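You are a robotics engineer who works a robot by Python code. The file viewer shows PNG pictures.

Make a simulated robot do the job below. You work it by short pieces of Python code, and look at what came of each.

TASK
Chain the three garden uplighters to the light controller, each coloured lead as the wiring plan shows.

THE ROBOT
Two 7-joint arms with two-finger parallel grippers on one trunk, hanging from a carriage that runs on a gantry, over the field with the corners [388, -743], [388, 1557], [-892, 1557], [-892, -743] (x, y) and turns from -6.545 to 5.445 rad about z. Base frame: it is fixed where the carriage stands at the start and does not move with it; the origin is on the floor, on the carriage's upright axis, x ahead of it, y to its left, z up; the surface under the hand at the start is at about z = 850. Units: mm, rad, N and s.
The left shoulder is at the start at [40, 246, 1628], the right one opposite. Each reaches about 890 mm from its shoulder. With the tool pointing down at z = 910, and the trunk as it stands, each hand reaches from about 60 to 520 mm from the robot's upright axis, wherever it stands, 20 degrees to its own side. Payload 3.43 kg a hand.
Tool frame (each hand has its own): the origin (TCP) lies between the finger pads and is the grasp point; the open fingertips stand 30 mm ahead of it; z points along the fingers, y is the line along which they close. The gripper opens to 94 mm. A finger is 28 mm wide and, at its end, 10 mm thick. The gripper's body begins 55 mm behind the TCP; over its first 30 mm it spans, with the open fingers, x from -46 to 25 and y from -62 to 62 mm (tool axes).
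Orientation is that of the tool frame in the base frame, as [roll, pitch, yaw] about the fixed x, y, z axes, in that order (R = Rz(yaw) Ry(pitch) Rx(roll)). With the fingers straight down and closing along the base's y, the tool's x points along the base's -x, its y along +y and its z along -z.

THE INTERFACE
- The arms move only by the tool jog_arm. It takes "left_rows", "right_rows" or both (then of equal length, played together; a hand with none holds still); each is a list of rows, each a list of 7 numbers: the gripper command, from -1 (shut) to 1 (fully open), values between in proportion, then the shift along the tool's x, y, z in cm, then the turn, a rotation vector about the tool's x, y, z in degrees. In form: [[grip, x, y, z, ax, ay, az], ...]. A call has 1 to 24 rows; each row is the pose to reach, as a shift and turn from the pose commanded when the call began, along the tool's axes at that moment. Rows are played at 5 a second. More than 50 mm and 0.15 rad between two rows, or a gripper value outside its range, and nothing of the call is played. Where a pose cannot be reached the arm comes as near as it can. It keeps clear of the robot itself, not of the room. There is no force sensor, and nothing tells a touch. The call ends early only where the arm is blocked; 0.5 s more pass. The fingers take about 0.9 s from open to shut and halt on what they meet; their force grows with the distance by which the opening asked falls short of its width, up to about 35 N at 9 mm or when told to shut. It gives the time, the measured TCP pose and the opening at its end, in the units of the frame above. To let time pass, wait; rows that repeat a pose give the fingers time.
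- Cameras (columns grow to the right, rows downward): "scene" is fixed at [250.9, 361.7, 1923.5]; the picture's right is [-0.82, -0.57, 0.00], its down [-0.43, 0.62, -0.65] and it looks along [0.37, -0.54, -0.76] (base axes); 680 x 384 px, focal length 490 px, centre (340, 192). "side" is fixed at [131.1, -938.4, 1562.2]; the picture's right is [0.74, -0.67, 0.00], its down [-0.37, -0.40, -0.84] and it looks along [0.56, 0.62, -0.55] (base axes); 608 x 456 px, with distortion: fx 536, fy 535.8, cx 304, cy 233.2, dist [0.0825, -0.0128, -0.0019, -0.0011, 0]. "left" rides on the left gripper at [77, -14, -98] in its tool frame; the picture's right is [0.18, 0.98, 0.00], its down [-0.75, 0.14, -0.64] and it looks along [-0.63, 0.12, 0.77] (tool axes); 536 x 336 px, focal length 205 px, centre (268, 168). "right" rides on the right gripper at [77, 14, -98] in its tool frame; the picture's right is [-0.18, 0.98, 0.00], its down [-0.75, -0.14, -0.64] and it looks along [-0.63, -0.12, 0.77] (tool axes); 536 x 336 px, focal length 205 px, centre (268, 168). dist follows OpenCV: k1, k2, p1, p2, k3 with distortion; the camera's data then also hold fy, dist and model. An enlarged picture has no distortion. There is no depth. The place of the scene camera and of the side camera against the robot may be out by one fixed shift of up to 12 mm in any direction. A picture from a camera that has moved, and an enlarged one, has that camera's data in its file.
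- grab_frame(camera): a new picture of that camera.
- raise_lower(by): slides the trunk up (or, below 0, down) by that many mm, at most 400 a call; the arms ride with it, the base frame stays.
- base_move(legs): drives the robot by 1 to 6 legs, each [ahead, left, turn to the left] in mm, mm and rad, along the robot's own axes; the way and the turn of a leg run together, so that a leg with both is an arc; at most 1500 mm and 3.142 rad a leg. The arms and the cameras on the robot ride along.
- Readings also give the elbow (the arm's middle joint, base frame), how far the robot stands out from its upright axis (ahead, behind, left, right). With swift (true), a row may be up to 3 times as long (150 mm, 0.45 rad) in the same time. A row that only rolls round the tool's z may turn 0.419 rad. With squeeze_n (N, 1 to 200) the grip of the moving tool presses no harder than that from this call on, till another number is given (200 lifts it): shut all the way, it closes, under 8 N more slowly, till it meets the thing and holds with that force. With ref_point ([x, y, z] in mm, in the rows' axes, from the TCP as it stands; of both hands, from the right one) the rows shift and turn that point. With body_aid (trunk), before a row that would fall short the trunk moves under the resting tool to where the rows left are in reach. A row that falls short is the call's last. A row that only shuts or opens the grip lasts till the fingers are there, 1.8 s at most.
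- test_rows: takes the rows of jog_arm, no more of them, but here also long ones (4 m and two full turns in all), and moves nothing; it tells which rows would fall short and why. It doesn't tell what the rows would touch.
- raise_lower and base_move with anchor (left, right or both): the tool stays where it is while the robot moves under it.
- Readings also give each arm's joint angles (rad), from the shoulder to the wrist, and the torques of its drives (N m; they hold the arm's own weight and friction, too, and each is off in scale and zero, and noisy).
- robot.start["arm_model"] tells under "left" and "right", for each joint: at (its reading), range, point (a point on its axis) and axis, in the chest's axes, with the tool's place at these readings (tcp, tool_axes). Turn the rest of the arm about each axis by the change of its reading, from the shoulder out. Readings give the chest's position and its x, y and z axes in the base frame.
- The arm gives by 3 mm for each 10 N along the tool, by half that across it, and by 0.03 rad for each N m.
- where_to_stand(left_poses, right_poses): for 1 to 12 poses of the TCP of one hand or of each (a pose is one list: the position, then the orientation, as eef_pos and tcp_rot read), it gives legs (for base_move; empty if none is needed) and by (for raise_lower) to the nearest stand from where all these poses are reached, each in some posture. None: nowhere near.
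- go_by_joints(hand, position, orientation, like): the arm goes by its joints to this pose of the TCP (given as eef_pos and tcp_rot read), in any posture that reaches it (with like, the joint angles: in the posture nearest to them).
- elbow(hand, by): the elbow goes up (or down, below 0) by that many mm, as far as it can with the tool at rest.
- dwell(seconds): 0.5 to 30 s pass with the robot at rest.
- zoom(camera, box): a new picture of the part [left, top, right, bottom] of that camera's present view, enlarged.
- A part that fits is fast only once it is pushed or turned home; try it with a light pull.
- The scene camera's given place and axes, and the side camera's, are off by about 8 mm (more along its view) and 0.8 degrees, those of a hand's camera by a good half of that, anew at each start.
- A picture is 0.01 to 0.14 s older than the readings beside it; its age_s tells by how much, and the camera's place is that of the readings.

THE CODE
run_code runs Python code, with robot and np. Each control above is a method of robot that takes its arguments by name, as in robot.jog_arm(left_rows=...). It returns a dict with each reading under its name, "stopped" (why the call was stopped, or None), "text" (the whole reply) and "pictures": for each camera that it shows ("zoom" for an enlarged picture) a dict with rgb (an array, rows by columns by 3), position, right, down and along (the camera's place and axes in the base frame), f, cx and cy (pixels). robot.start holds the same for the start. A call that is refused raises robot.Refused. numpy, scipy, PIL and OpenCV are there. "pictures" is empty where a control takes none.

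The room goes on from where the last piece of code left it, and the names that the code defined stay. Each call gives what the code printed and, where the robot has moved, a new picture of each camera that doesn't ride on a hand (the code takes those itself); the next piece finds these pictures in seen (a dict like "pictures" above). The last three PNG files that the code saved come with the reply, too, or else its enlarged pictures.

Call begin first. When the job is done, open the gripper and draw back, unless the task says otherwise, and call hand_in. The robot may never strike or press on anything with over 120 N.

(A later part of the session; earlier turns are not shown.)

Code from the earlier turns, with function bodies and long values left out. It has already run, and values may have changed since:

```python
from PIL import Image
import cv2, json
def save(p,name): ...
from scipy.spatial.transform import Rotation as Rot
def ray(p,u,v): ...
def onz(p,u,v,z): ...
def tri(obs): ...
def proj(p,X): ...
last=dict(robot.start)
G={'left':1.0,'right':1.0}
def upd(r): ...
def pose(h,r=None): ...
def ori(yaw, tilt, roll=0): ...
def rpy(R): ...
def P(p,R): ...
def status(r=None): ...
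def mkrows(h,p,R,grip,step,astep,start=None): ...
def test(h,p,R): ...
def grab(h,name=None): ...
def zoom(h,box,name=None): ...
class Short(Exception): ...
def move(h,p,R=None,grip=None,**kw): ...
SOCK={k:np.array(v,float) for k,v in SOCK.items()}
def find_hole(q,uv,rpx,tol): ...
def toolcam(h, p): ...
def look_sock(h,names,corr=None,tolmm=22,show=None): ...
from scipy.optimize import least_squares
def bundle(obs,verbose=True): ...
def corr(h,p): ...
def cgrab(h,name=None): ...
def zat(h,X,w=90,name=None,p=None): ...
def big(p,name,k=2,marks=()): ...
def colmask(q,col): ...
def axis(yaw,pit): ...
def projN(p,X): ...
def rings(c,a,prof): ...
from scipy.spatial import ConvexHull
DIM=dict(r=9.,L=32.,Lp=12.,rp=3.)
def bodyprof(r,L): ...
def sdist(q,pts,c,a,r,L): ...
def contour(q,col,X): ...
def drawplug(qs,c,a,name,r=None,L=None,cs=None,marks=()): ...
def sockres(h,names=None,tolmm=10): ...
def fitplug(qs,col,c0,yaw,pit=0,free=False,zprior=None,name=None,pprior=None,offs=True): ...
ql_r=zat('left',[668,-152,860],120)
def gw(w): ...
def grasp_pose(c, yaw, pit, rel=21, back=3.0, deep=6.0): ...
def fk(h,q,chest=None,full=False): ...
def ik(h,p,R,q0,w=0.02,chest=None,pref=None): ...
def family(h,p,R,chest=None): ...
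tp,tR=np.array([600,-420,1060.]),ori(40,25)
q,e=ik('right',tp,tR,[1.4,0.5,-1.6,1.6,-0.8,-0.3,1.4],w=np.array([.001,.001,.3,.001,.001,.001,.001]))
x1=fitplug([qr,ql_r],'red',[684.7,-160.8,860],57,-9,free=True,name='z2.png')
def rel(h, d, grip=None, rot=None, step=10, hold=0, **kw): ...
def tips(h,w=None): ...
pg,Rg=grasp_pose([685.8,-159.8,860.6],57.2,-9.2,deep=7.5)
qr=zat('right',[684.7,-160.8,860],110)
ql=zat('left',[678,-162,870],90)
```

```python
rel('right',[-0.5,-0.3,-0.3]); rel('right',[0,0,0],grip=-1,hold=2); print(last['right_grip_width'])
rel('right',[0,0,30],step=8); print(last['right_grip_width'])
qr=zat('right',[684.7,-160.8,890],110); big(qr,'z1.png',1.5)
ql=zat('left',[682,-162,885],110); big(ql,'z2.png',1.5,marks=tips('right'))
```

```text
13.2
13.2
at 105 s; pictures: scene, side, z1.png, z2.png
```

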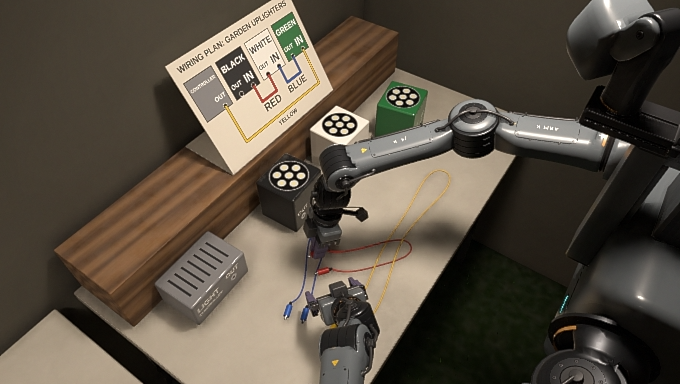

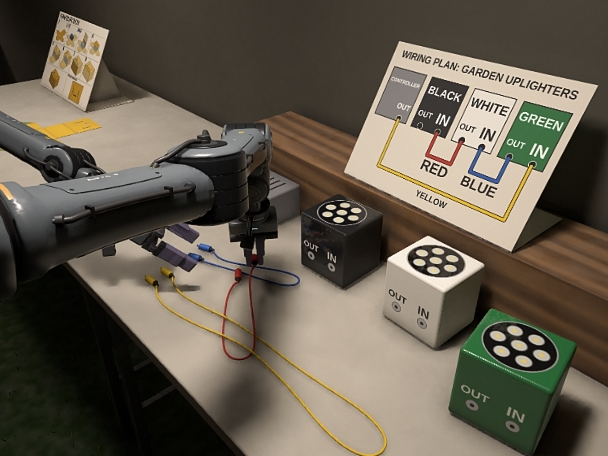

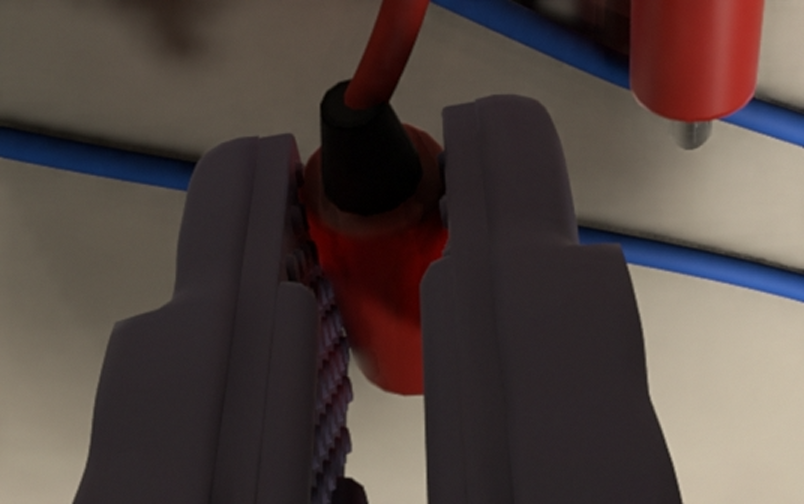

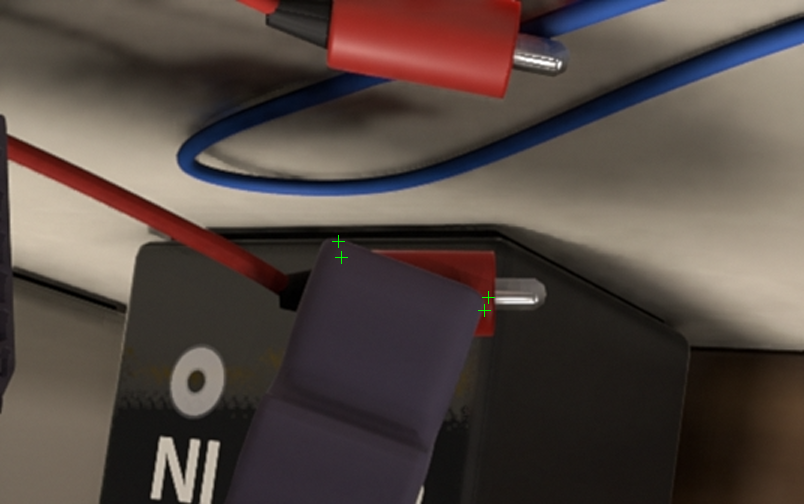

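```python
def onplane(q,u,v,X0,n,k=1.5):
    o,d=ray(q,(u+.5)/k-.5,(v+.5)/k-.5); return o+d*((X0-o)@n)/(d@n)
def intool(h,q,u,v,k=1.5):
    p,R=pose(h); return R.T@(onplane(q,u,v,p,R[:,1],k)-p)
for nm,u,v in [('tip',547,294),('base',495,293),('rear',281,292),('e1',378,250),('e2',495,251),('top',494,336)]:
    print(nm,intool('right',ql,u,v))
e=intool('right',ql,495,251)-intool('right',ql,378,250); print(np.degrees(np.arctan2(e[2],-e[0])))
e=intool('right',ql,547,294)-intool('right',ql,281,292); print(np.degrees(np.arctan2(e[2],-e[0])))
for b in 'bwg':
    d=SOCK[b+'OUT']-SOCK[b+'IN']; print(b,np.degrees(np.arctan2(-d[0],d[1])))
qc=zat('left',[807,60,870],190); big(qc,'z1.png',2)
```

```text
tip [-23.8    0.    35.46]
base [-14.88  -0.    32.33]
rear [21.13 -0.   19.1 ]
e1 [ 7.52  0.   32.3 ]
e2 [-12.31  -0.    39.55]
top [-17.34   0.    24.89]
20.07445900227212
20.004701724193666
b 2.221867294307069
w -1.2125339314378187
g 10.128186911484525
at 105 s; pictures: z1.png
```

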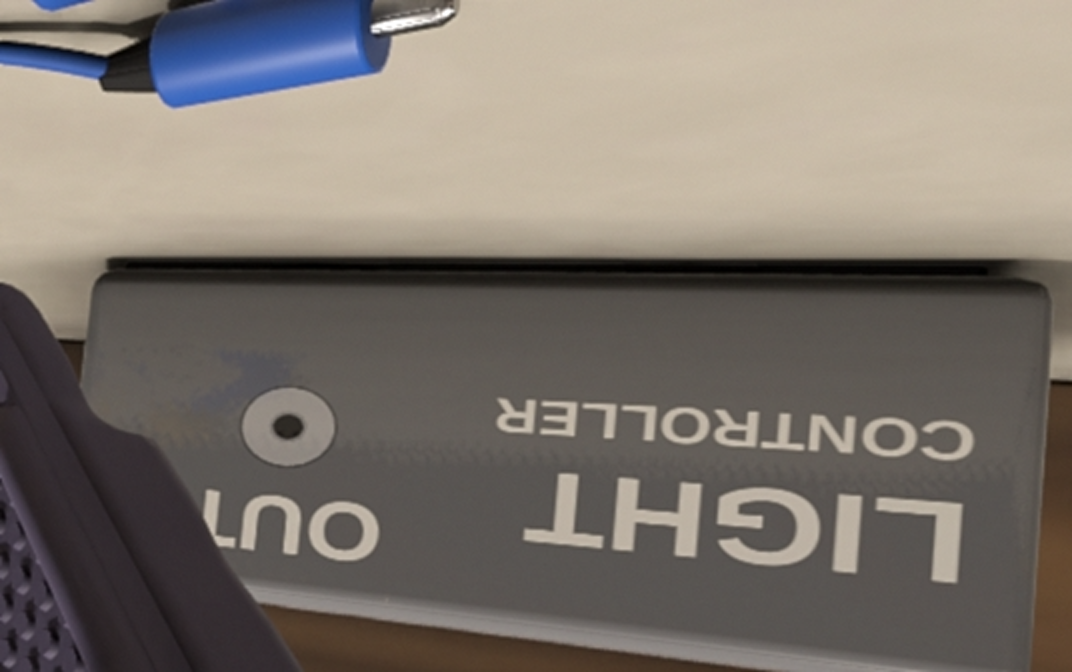

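```python
A=onplane(qc,112,259,np.array([0,0,850.]),np.array([0,0,1.]),2);B=onplane(qc,985,263,np.array([0,0,850.]),np.array([0,0,1.]),2);print(A,B,np.degrees(np.arctan2(-(B-A)[0],(B-A)[1])))
YAW={'b':2.2,'w':-1.2,'g':10.1,'c':float(np.degrees(np.arctan2(-(B-A)[0],(B-A)[1])))}
TIP=np.array([-23.8,0,35.46]);LEAN=20.0
def ins_pose(s,gap,dp=0):
    R=ori(YAW[s[0]],LEAN+dp); return SOCK[s]-axis(YAW[s[0]],0)*gap-R@TIP,R
p_,R_=ins_pose('wOUT',30);print(p_)
move('right',[672,-240,950],ori(35,18),step=15)
move('right',[690,-400,945],ori(5,20),step=15)
move('right',p_,R_,step=15); status()
move('left',[620,-150,990],ori(-50,45)); print(test('left',[690,-320,945],ori(-65,50)))
```

```text
[816.85 -36.5  850.  ] [812.63 130.93 850.  ] 1.4414931815494638
[ 721.15 -462.73  920.45]
left [571.2 -71.9 937.1] w 94.0 q [ 1.14  0.97 -1.73  2.05 -0.24 -0.59  1.46] elb [ 311.1  308.8 1206.3]
right [ 722.2 -462.   919.1] w 13.2 q [ 1.35  0.63 -1.61  1.25 -1.05 -0.32  2.15] elb [ 403.  -620.1 1237.9]
base [76.7, -202.4, 0.006] chest [76.3, -200.8, 1303.2] t 110.8 stopped None
move err left [-1.8 -2.9  1.4] 0.11928799788749556 
every row is in reach
at 112 s; pictures: scene, side
```

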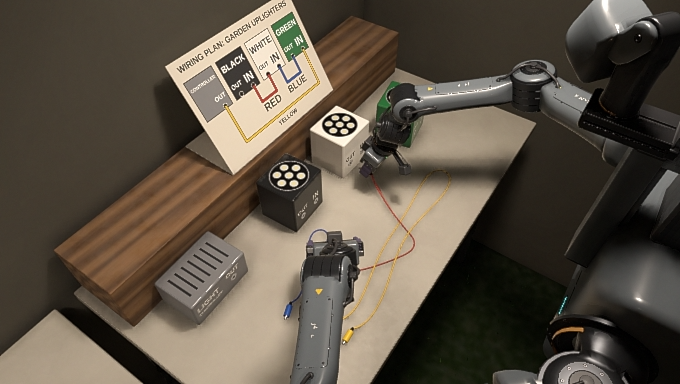

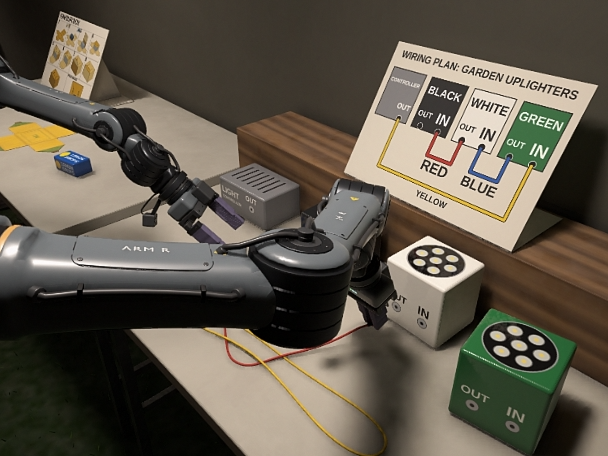

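```python
move('left',[698,-335,935],ori(-68,52)); status()
print(sockres('left',['wOUT','wIN'])); print(sockres('right',['wOUT','wIN']))
pl=cgrab('left'); big(pl,'z1.png',2)
def tipw(h='right'):
    p,R=pose(h); return p+R@TIP
ql=zat('left',SOCK['wOUT']+[-18,0,0],90); big(ql,'z2.png',1.5,marks=[tipw(),SOCK['wOUT']])
z=robot.zoom(camera='scene',box=[310,100,430,190]); save(z['pictures']['zoom'],'z3.png')
```

```text
move err left [3.3 2.7 1.1] 0.3242944717535672 
left [ 694.7 -337.7  933.9] w 94.0 q [ 1.24  0.14 -1.69  1.08 -0.4   0.08  1.24] elb [ 438.    64.8 1191.5]
right [ 722.1 -462.4  919.3] w 13.2 q [ 1.35  0.63 -1.62  1.25 -1.05 -0.32  2.14] elb [ 402.1 -621.8 1240.6]
base [76.7, -202.3, 0.006] chest [77.9, -200.9, 1305.5] t 114.2 stopped None
{'wOUT': array([-0.51, -0.36,  0.23]), 'wIN': array([-0.65, -0.36,  0.29])}
{}
at 114 s; pictures: scene, side, z1.png, z2.png, z3.png
```

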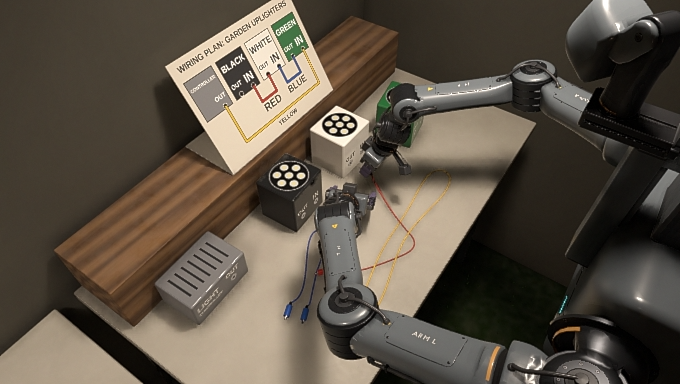

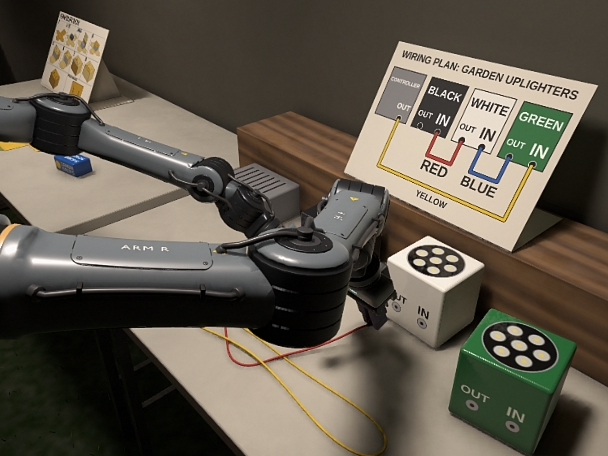

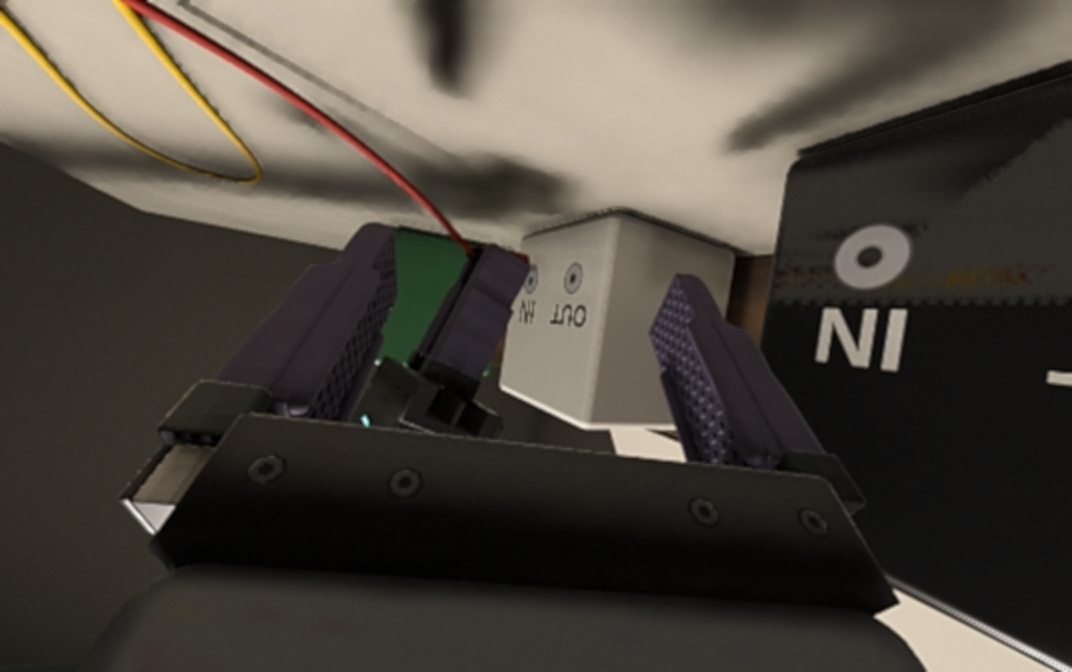

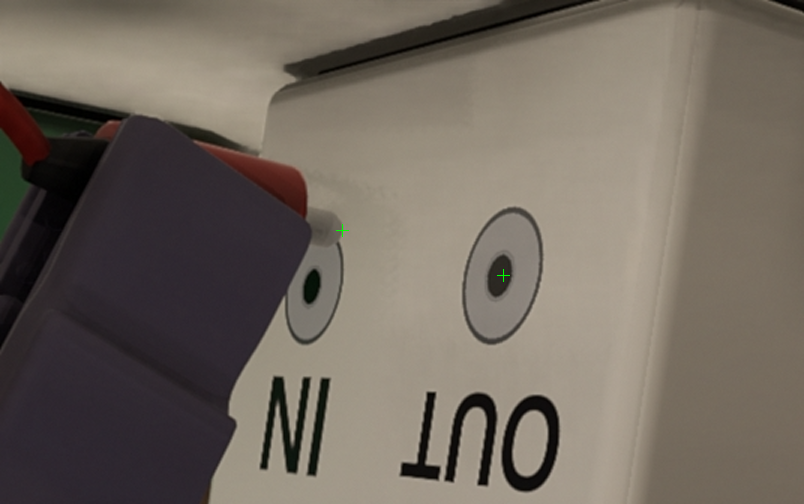

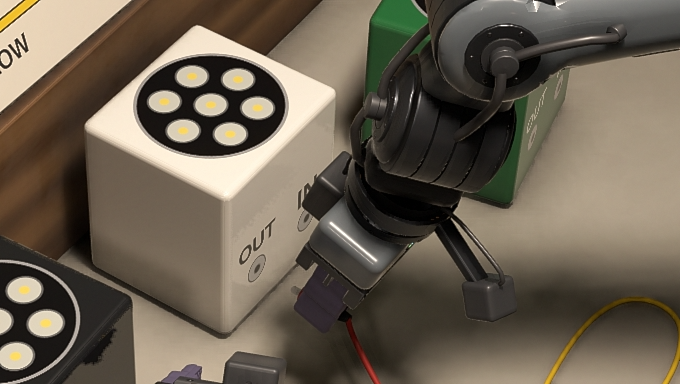

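```python
n_w=axis(YAW['w'],0)
print('top edge',onplane(pl,585,425,SOCK['wOUT'],n_w,2),onplane(pl,501,386,SOCK['wOUT'],n_w,2))
qz=z['pictures']['zoom']; p,R=pose('right')
# offset of the scene camera from the socket
o,d=ray(qz,257,268); X=SOCK['wOUT']; off=X-(o+d*((X-o)@d)); qz=dict(qz); qz['position']=qz['position']+off; print(off)
for u,v in [(302,200),(318,217),(341,152),(296,290)]:
    print([ (R.T@(onplane(qz,u,v,p+R[:,1]*yy,R[:,1],1)-p)).round(1) for yy in (-15,0,15)])
qr=zat('right',tipw()+[8,0,0],110); big(qr,'z1.png',1.5,marks=[tipw(),SOCK['wOUT']])
print(tipw()-SOCK['wOUT'])
```

```text
top edge [ 786.37 -428.73  986.28] [ 783.77 -553.15  986.79]
[-2.51  5.17 -5.52]
[array([-51.4, -15. , -26.1]), array([-48.4,   0. , -45.5]), array([-45.4,  15. , -65. ])]
[array([-36.5, -15. , -23. ]), array([-33.7,   0. , -42.5]), array([-31.,  15., -62.])]
[array([-45.6, -15. , -89.4]), array([ -42.7,    0. , -107.7]), array([ -39.8,   15. , -126. ])]
[array([-23. , -15. ,  55.6]), array([-20.5,   0. ,  34.7]), array([-18. ,  15. ,  13.8])]
[-28.95   0.92  -1.01]
at 114 s; pictures: z1.png
```

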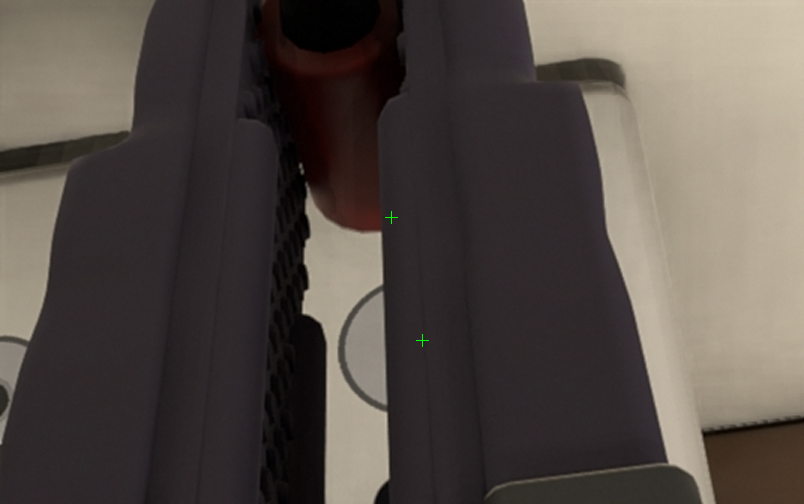

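```python
def plugw(h='right'):
    p,R=pose(h); a=R@np.array([-np.cos(np.radians(LEAN)),0,np.sin(np.radians(LEAN))]); t=p+R@TIP
    return t-a*(DIM['Lp']+DIM['L']/2),a
DIM.update(r=7.5,L=28,Lp=9.3,rp=2.5)
def overlay(q,name,s,h='right',k=2,flip=False):
    im=cv2.resize(np.asarray(q['rgb']).astype(np.uint8),None,fx=k,fy=k,interpolation=cv2.INTER_CUBIC)
    im=(255*(im/255.)**0.75).astype(np.uint8)
    f=lambda U:np.round(((U+.5)*k-.5)*16).astype(np.int32)
    c,a=plugw(h);L=DIM['L']
    for prof in (bodyprof(DIM['r'],L),[(L/2,DIM['rp']),(L/2+DIM['Lp']-1,DIM['rp']),(L/2+DIM['Lp'],DIM['rp']-1)]):
        U=projN(q,rings(c,a,prof)); cv2.polylines(im,[f(U[ConvexHull(U).vertices])],True,(0,255,0),1,cv2.LINE_AA,4)
    for so in ([s] if isinstance(s,str) else s):
      for rr in (3.3,10.6):
        U=projN(q,rings(SOCK[so],axis(YAW[so[0]],0),[(0,rr)]))
        for u in f(U): cv2.circle(im,(int(u[0]),int(u[1])),12,(255,0,255),-1,cv2.LINE_AA,4)
    Image.fromarray(im).save(name)
def scenezoom(X,name,w=100,cam='scene'):
    S_=robot.start['pictures'][cam]; uv=proj(S_,X); hh=w*S_['rgb'].shape[0]/S_['rgb'].shape[1]
    q=robot.zoom(camera=cam,box=[float(uv[0]-w/2),float(uv[1]-hh/2),float(uv[0]+w/2),float(uv[1]+hh/2)])['pictures']['zoom']
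    if name: save(q,name)
    return q
tg=SOCK['wOUT']-n_w*7
rel('right',tg-tipw(),step=6); print(tipw()-SOCK['wOUT'], np.degrees(Rot.from_matrix(pose('right')[1]@ins_pose('wOUT',0)[1].T).as_rotvec()))
qr=zat('right',tipw()+[-8,0,0],110); overlay(qr,'z1.png',['wOUT','wIN'])
ql=zat('left',SOCK['wOUT']+[-10,0,0],60); overlay(ql,'z2.png','wOUT')
qs=scenezoom(SOCK['wOUT'],'z3.png',60)
```

```text
[-9.25 -0.28  1.19] [ 0.02 -0.23 -0.09]
at 115 s; pictures: scene, side, z1.png, z2.png, z3.png
```

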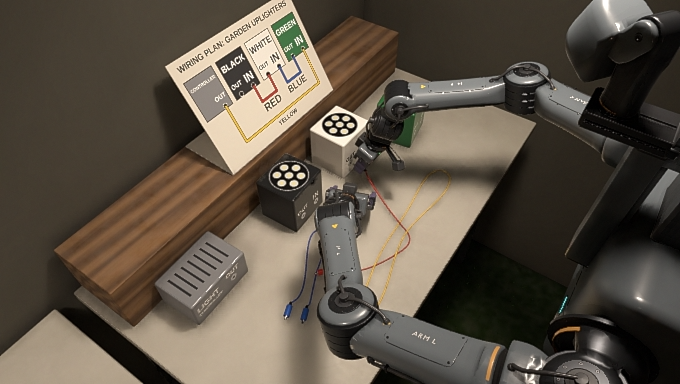

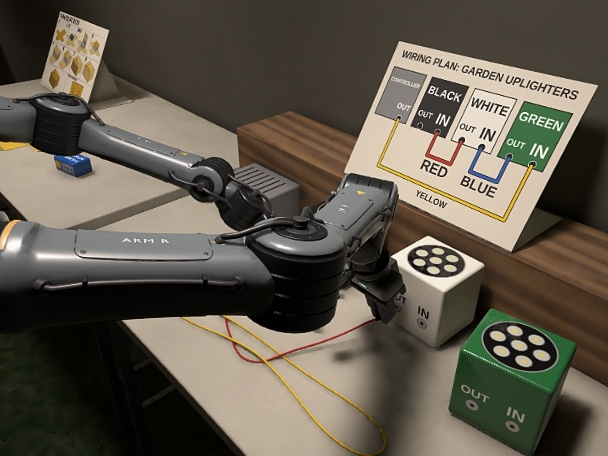

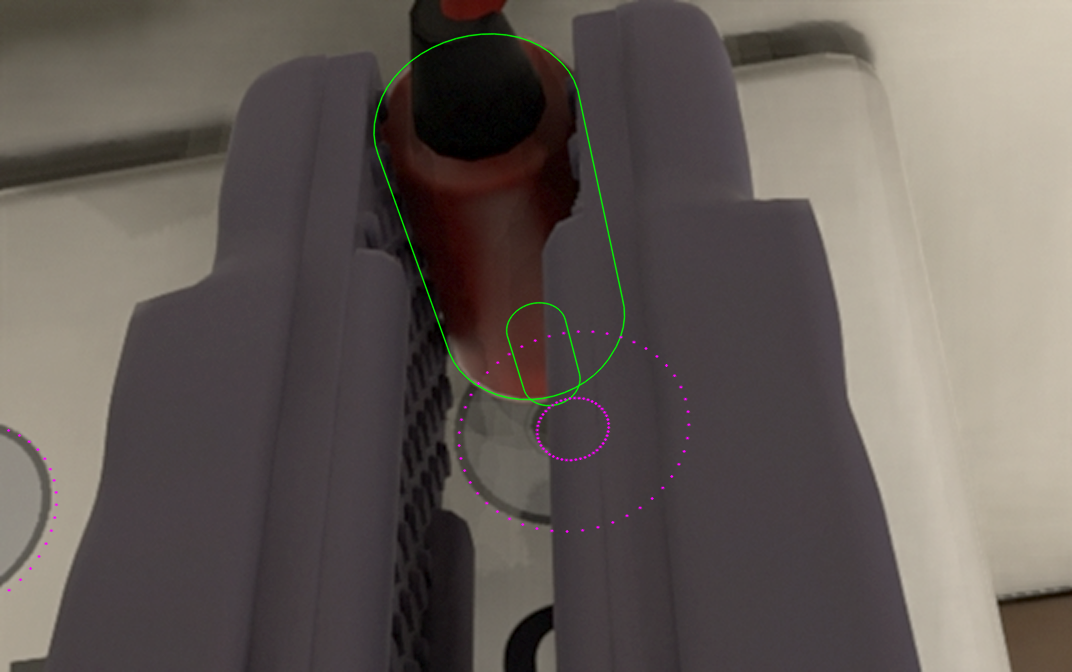

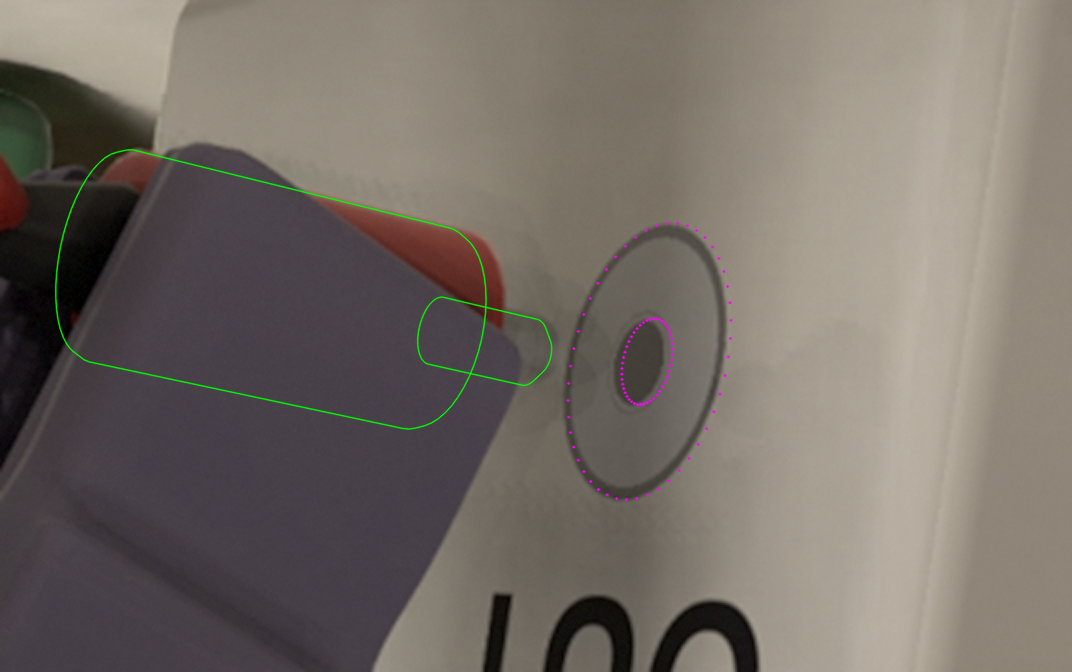

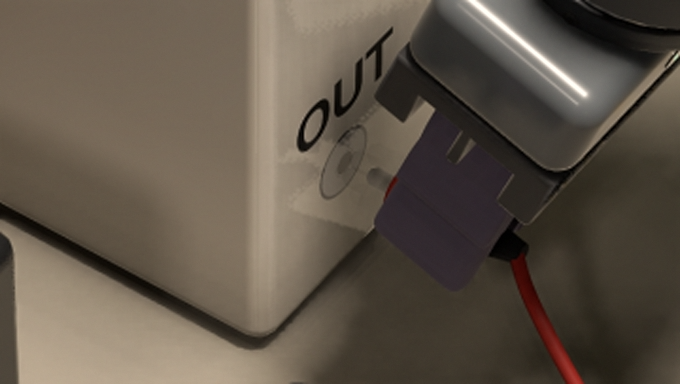

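```python
rel('right',n_w*5.5+[0,0,-1.1],step=3); print(tipw()-SOCK['wOUT'])
qr=zat('right',tipw()+[-8,0,0],110); overlay(qr,'z1.png',['wOUT','wIN'])
ql=zat('left',SOCK['wOUT']+[-10,0,0],60); overlay(ql,'z2.png','wOUT')
tq0=np.array(last['right_joint torques']);print(tq0)
```

```text
[-2.75 -0.58 -0.41]
[24.11  1.58  9.2   1.11  0.75 -0.25  0.15]
at 116 s; pictures: scene, side, z1.png, z2.png
```

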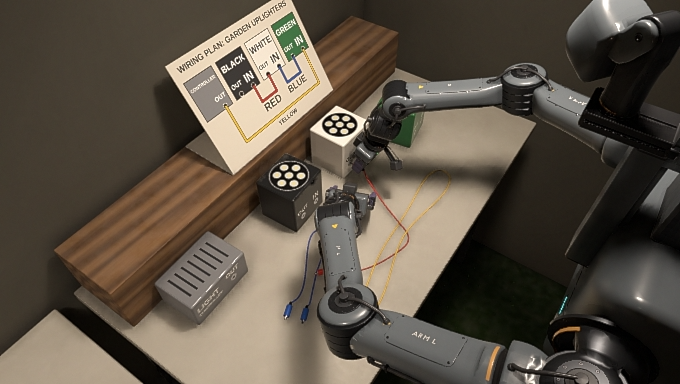

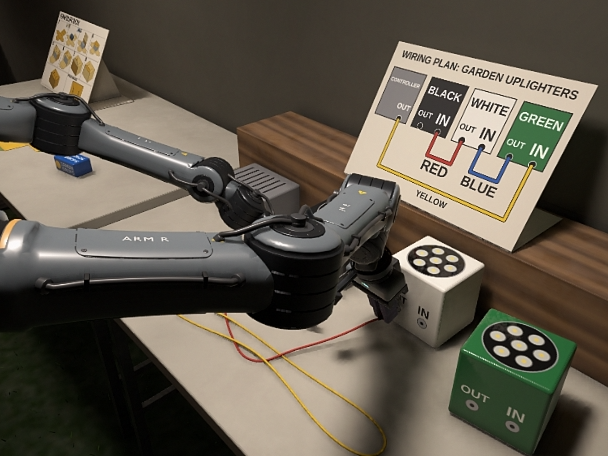

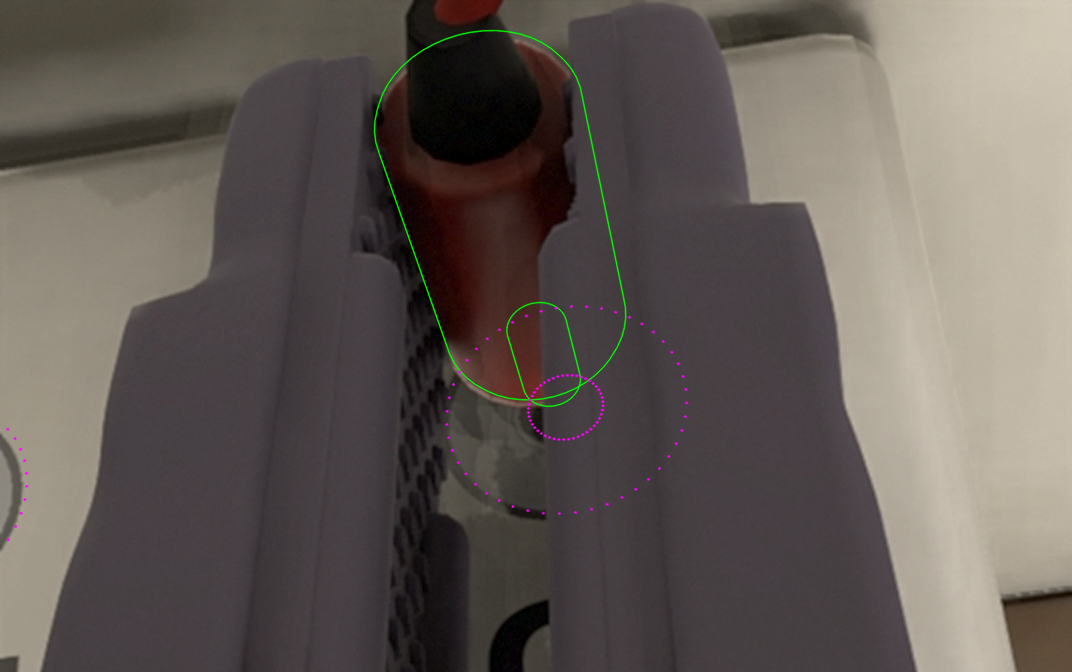

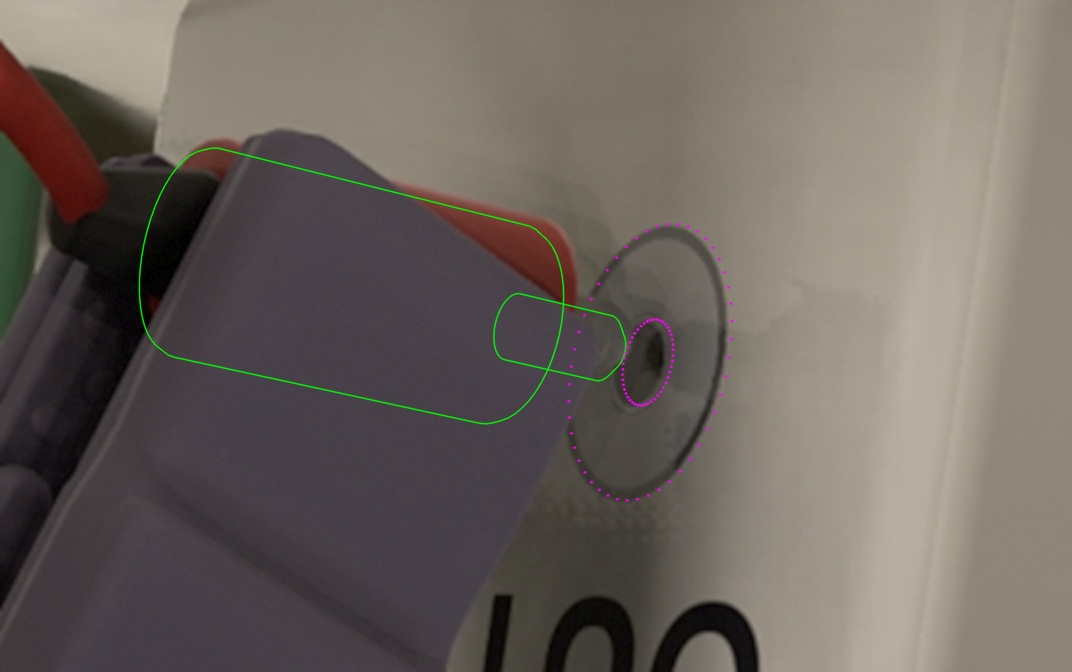

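```python
def ringfit(q,s,names=None):
    # shift camera (in its image plane) so that the dark rim of socket s lies where predicted
    from scipy.ndimage import map_coordinates
    g=cv2.GaussianBlur(cv2.cvtColor(np.asarray(q['rgb']).astype(np.uint8),cv2.COLOR_RGB2GRAY).astype(np.float32),(0,0),0.7)
    a=axis(YAW[s[0]],0); d=(SOCK[s]-q['position'])@q['along']; sc=q['f']/d
    Us=[projN(q,rings(SOCK[s],a,[(0,rr)])) for rr in (9.0,10.05,11.1)]
    best=(-1e9,)
    dx=np.arange(-2.6*sc,2.6*sc,.35)
    DX,DY=np.meshgrid(dx,dx); DX=DX.ravel()[:,None];DY=DY.ravel()[:,None]
    I=[map_coordinates(g,[U[:,1][None]+DY,U[:,0][None]+DX],order=1,mode='nearest') for U in Us]
    if s[0] in 'w': sco=np.clip(np.minimum(I[0],I[2])-I[1],0,25).sum(1)
    else: sco=(np.clip(I[0]-I[1],0,25)*(I[0]>I[2])).sum(1)
    i=np.argmax(sco); q=dict(q); q['position']=q['position']-(DX[i,0]*q['right']+DY[i,0]*q['down'])/sc
    return q,np.array([DX[i,0],DY[i,0]])/sc,sco[i]
def edgepts(q,col,c,a):
    m=colmask(q,col); cs=cv2.findContours(m,cv2.RETR_LIST,cv2.CHAIN_APPROX_NONE)[0]
    pts=np.concatenate([c_[:,0,:] for c_ in cs if len(c_)>25]).astype(float)
    d=(c-q['position'])@q['along']; s=sdist(q,pts,c,a,DIM['r'],DIM['L'])*d/q['f']
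    return pts[np.abs(s)<2.5]
def measure(s,col,h='right',o='left',name='z1.png'):
    c,a=plugw(h); n=axis(YAW[s[0]],0); lat=np.cross([0,0,1.],n)
    q1=zat(h,tipw(h)-n*8,100); q2=zat(o,SOCK[s]-n*12,70)
    q1,d1,s1=ringfit(q1,s); q2,d2,s2=ringfit(q2,s)
    qs=[q1,q2]; cs=[edgepts(q,col,c,a) for q in qs]
    def res(x,fs):
        r=[]
        for q,pts in zip(qs,cs):
            t=(sdist(q,pts,c+x,a,DIM['r'],DIM['L'])+0.5)*((c-q['position'])@q['along'])/q['f']
            r.append(np.where(t<0,-fs*np.sqrt(np.log1p((t/fs)**2))*.6,2*fs*np.sqrt(2*(np.sqrt(1+(t/fs/2)**2)-1))))
        return np.concatenate(r+[x*.3])
    x=np.zeros(3)
    for fs in(.5,.25,.12): x=least_squares(res,x,args=(fs,)).x
    ims=[]
    for q,pts in zip(qs,cs):
        k=1.5; im=cv2.resize(np.asarray(q['rgb']).astype(np.uint8),None,fx=k,fy=k,interpolation=cv2.INTER_CUBIC); im=(255*(im/255.)**0.75).astype(np.uint8)
        f=lambda U:np.round(((U+.5)*k-.5)*16).astype(np.int32); L=DIM['L']
        for prof in (bodyprof(DIM['r'],L),[(L/2,DIM['rp']),(L/2+DIM['Lp']-1,DIM['rp']),(L/2+DIM['Lp'],DIM['rp']-1)]):
            U=projN(q,rings(c+x,a,prof)); cv2.polylines(im,[f(U[ConvexHull(U).vertices])],True,(0,255,0),1,cv2.LINE_AA,4)
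        for rr in (3.3,10.05):
            for u in f(projN(q,rings(SOCK[s],n,[(0,rr)]))): cv2.circle(im,(int(u[0]),int(u[1])),10,(255,0,255),-1,cv2.LINE_AA,4)
        ims.append(im)
    if name: Image.fromarray(np.concatenate(ims,0)).save(name)
    e0=tipw(h)-SOCK[s]; e=e0+x; B=np.array([n,lat,[0,0,1]])
    print('reading',B@e0,'vision (in,left,up)',B@e,'ring shifts',d1,d2,round(s1),round(s2))
    return B@e,B
e,B=measure('wOUT','red')
```

```text
reading [-2.74 -0.64 -0.41] vision (in,left,up) [-1.92  0.4  -1.  ] ring shifts [-1.77  0.29] [-0.3   0.14] 156 792
at 116 s; pictures: z1.png
```

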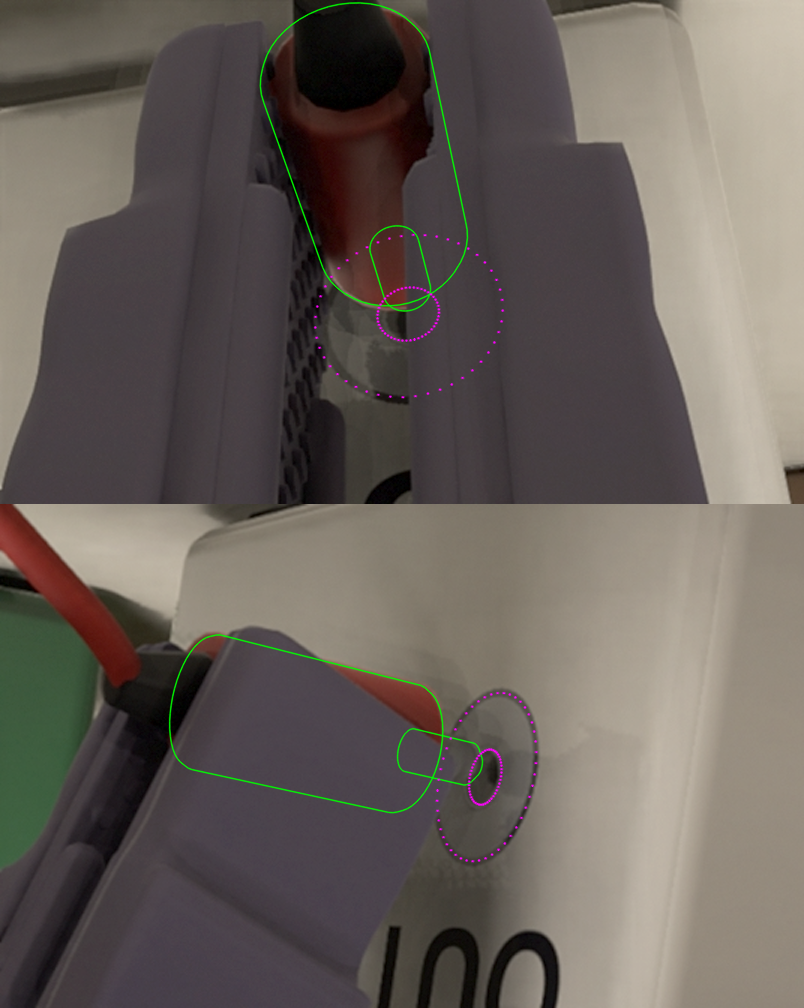

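```python
def jac(h):
    q=np.array(last[h+'_joint angles']); p0,Rr=fk(h,q); J=np.zeros((6,7))
    for i in range(7):
        dq=q.copy();dq[i]+=1e-4;p1,R1=fk(h,dq);J[:3,i]=(p1-p0)/1e-4/1000;J[3:,i]=Rot.from_matrix(R1@Rr.T).as_rotvec()/1e-4
    return J
def force(h,t0):
    J=jac(h); dt=np.array(last[h+'_joint torques'])-t0
    return np.linalg.lstsq(J[:3].T,dt,rcond=None)[0]
rel('right',[0,0.3,0.8]); tq0=np.array(last['right_joint torques'])
uvS=proj(cgrab('left'),SOCK['wOUT']-n_w*8); BOX=[uvS[0]-45,uvS[1]-28,uvS[0]+45,uvS[1]+28.4]
def strip(ims,name,cols=2):
    ims=[np.asarray(i).astype(np.uint8) for i in ims]
    while len(ims)%cols: ims.append(np.zeros_like(ims[0]))
    im=np.concatenate([np.concatenate(ims[i:i+cols],1) for i in range(0,len(ims),cols)],0)
    Image.fromarray((255*(im/255.)**0.8).astype(np.uint8)).save(name)
ims=[zoom('left',BOX)['rgb']]; print(tipw()-SOCK['wOUT'])
for i in range(3):
    rel('right',n_w*2.5,step=1.5); print(tipw()-SOCK['wOUT'],'F',force('right',tq0),last['right_grip_width'])
    ims.append(zoom('left',BOX)['rgb'])
strip(ims,'z1.png')
```

```text
[-2.35 -0.58  0.29]
[ 1.05 -0.98 -0.01] F [ 2.35  0.46 -1.45] 13.2
[ 0.6  -0.48  0.02] F [ 3.19  0.69 -1.53] 13.2
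[ 2.75 -0.78  0.55] F [ 6.33  0.67 -2.98] 13.2
at 119 s; pictures: scene, side, z1.png
```

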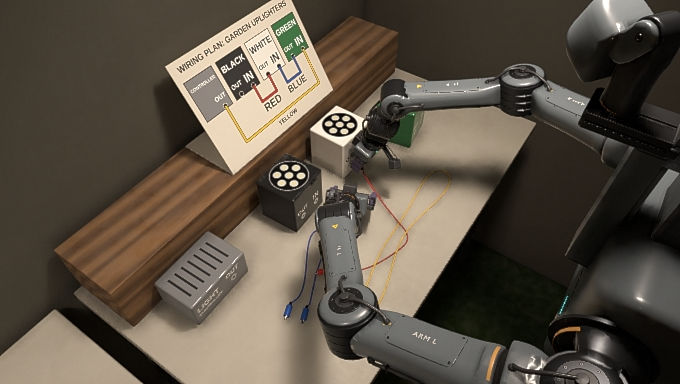

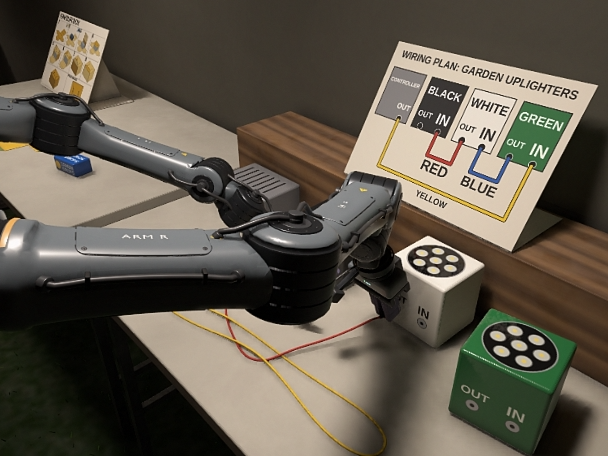

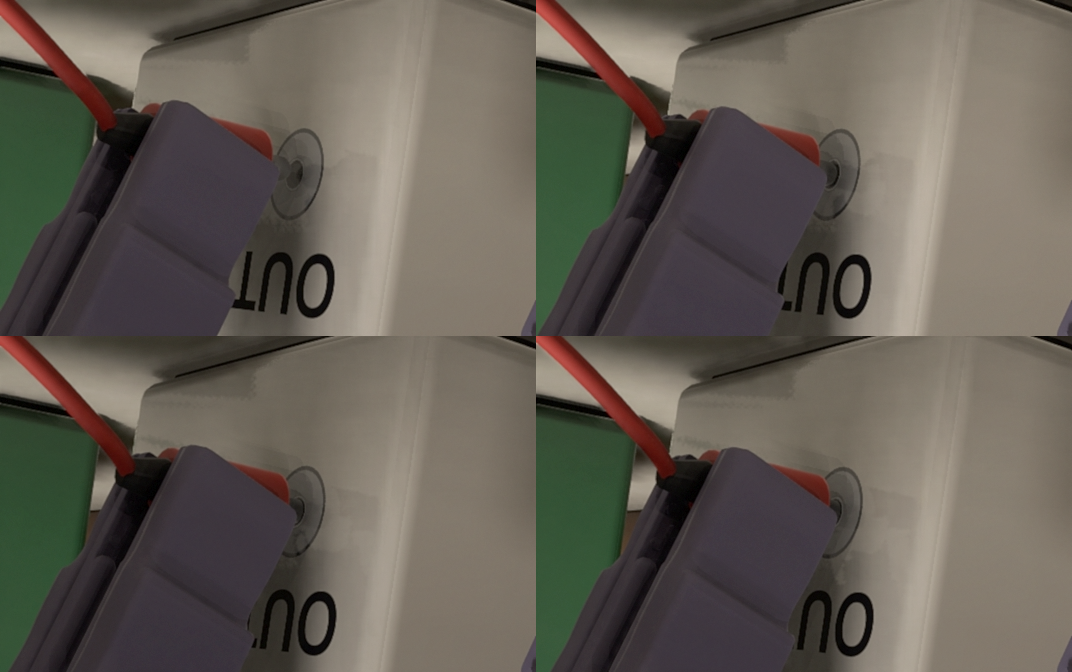

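```python
ims=[]
for i in range(2):
    rel('right',n_w*2.5,step=1.5); print(tipw()-SOCK['wOUT'],'F',force('right',tq0),last['right_grip_width'])
    ims.append(zoom('left',BOX)['rgb'])
strip(ims,'z1.png')
print(sockres('left',['wIN']))
qr=zat('right',tipw()+[-8,0,0],110); overlay(qr,'z2.png',['wOUT','wIN'])
```

```text
[3.45 0.16 0.15] F [ 8.56  0.93 -3.81] 13.2
[ 5.02 -0.04  0.32] F [11.06  0.59 -5.16] 13.2
{}
at 120 s; pictures: scene, side, z1.png, z2.png
```

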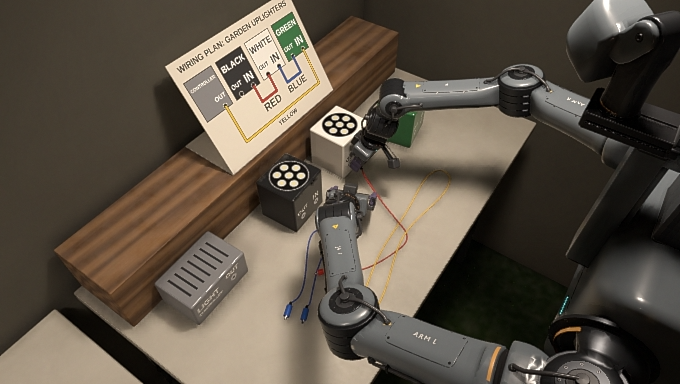

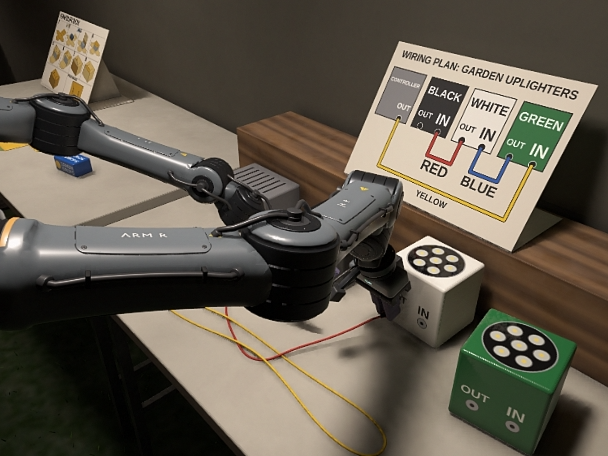

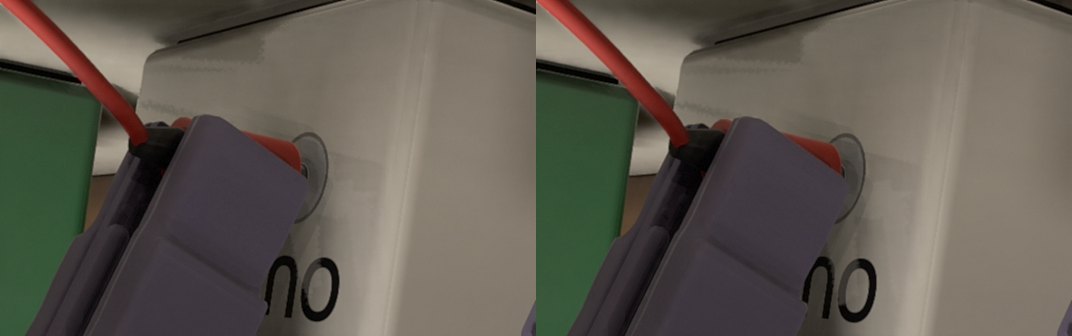

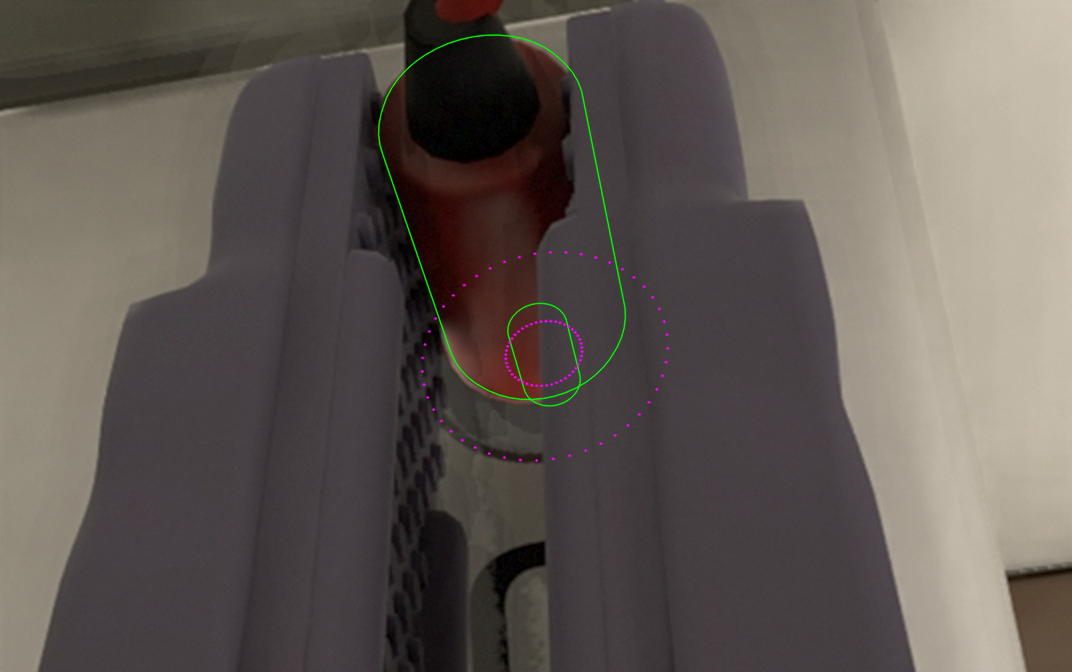

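```python
ims=[]
rel('right',[0,0,1.0]); print(tipw()-SOCK['wOUT'],'F',force('right',tq0),last['right_grip_width']); ims.append(zoom('left',BOX)['rgb'])
for i in range(3):
    rel('right',n_w*2.0,step=1.5); F=force('right',tq0); print(tipw()-SOCK['wOUT'],'F',F,last['right_grip_width'])
    ims.append(zoom('left',BOX)['rgb'])
    if F[0]>20: break
strip(ims,'z1.png')
qr=zat('right',tipw()+[-8,0,0],110); overlay(qr,'z2.png',['wOUT','wIN'])
qs=scenezoom(SOCK['wOUT'],'z3.png',80)
```

```text
[5.02 0.02 0.28] F [10.73  0.57 -2.69] 13.2
[ 9.07 -0.58 -0.49] F [10.15  0.46 -2.97] 13.2
[9.87 0.05 0.11] F [11.4  -0.32 -3.29] 13.2
[9.9  0.05 0.01] F [16.44  0.43 -5.49] 13.2
at 122 s; pictures: scene, side, z1.png, z2.png, z3.png
```

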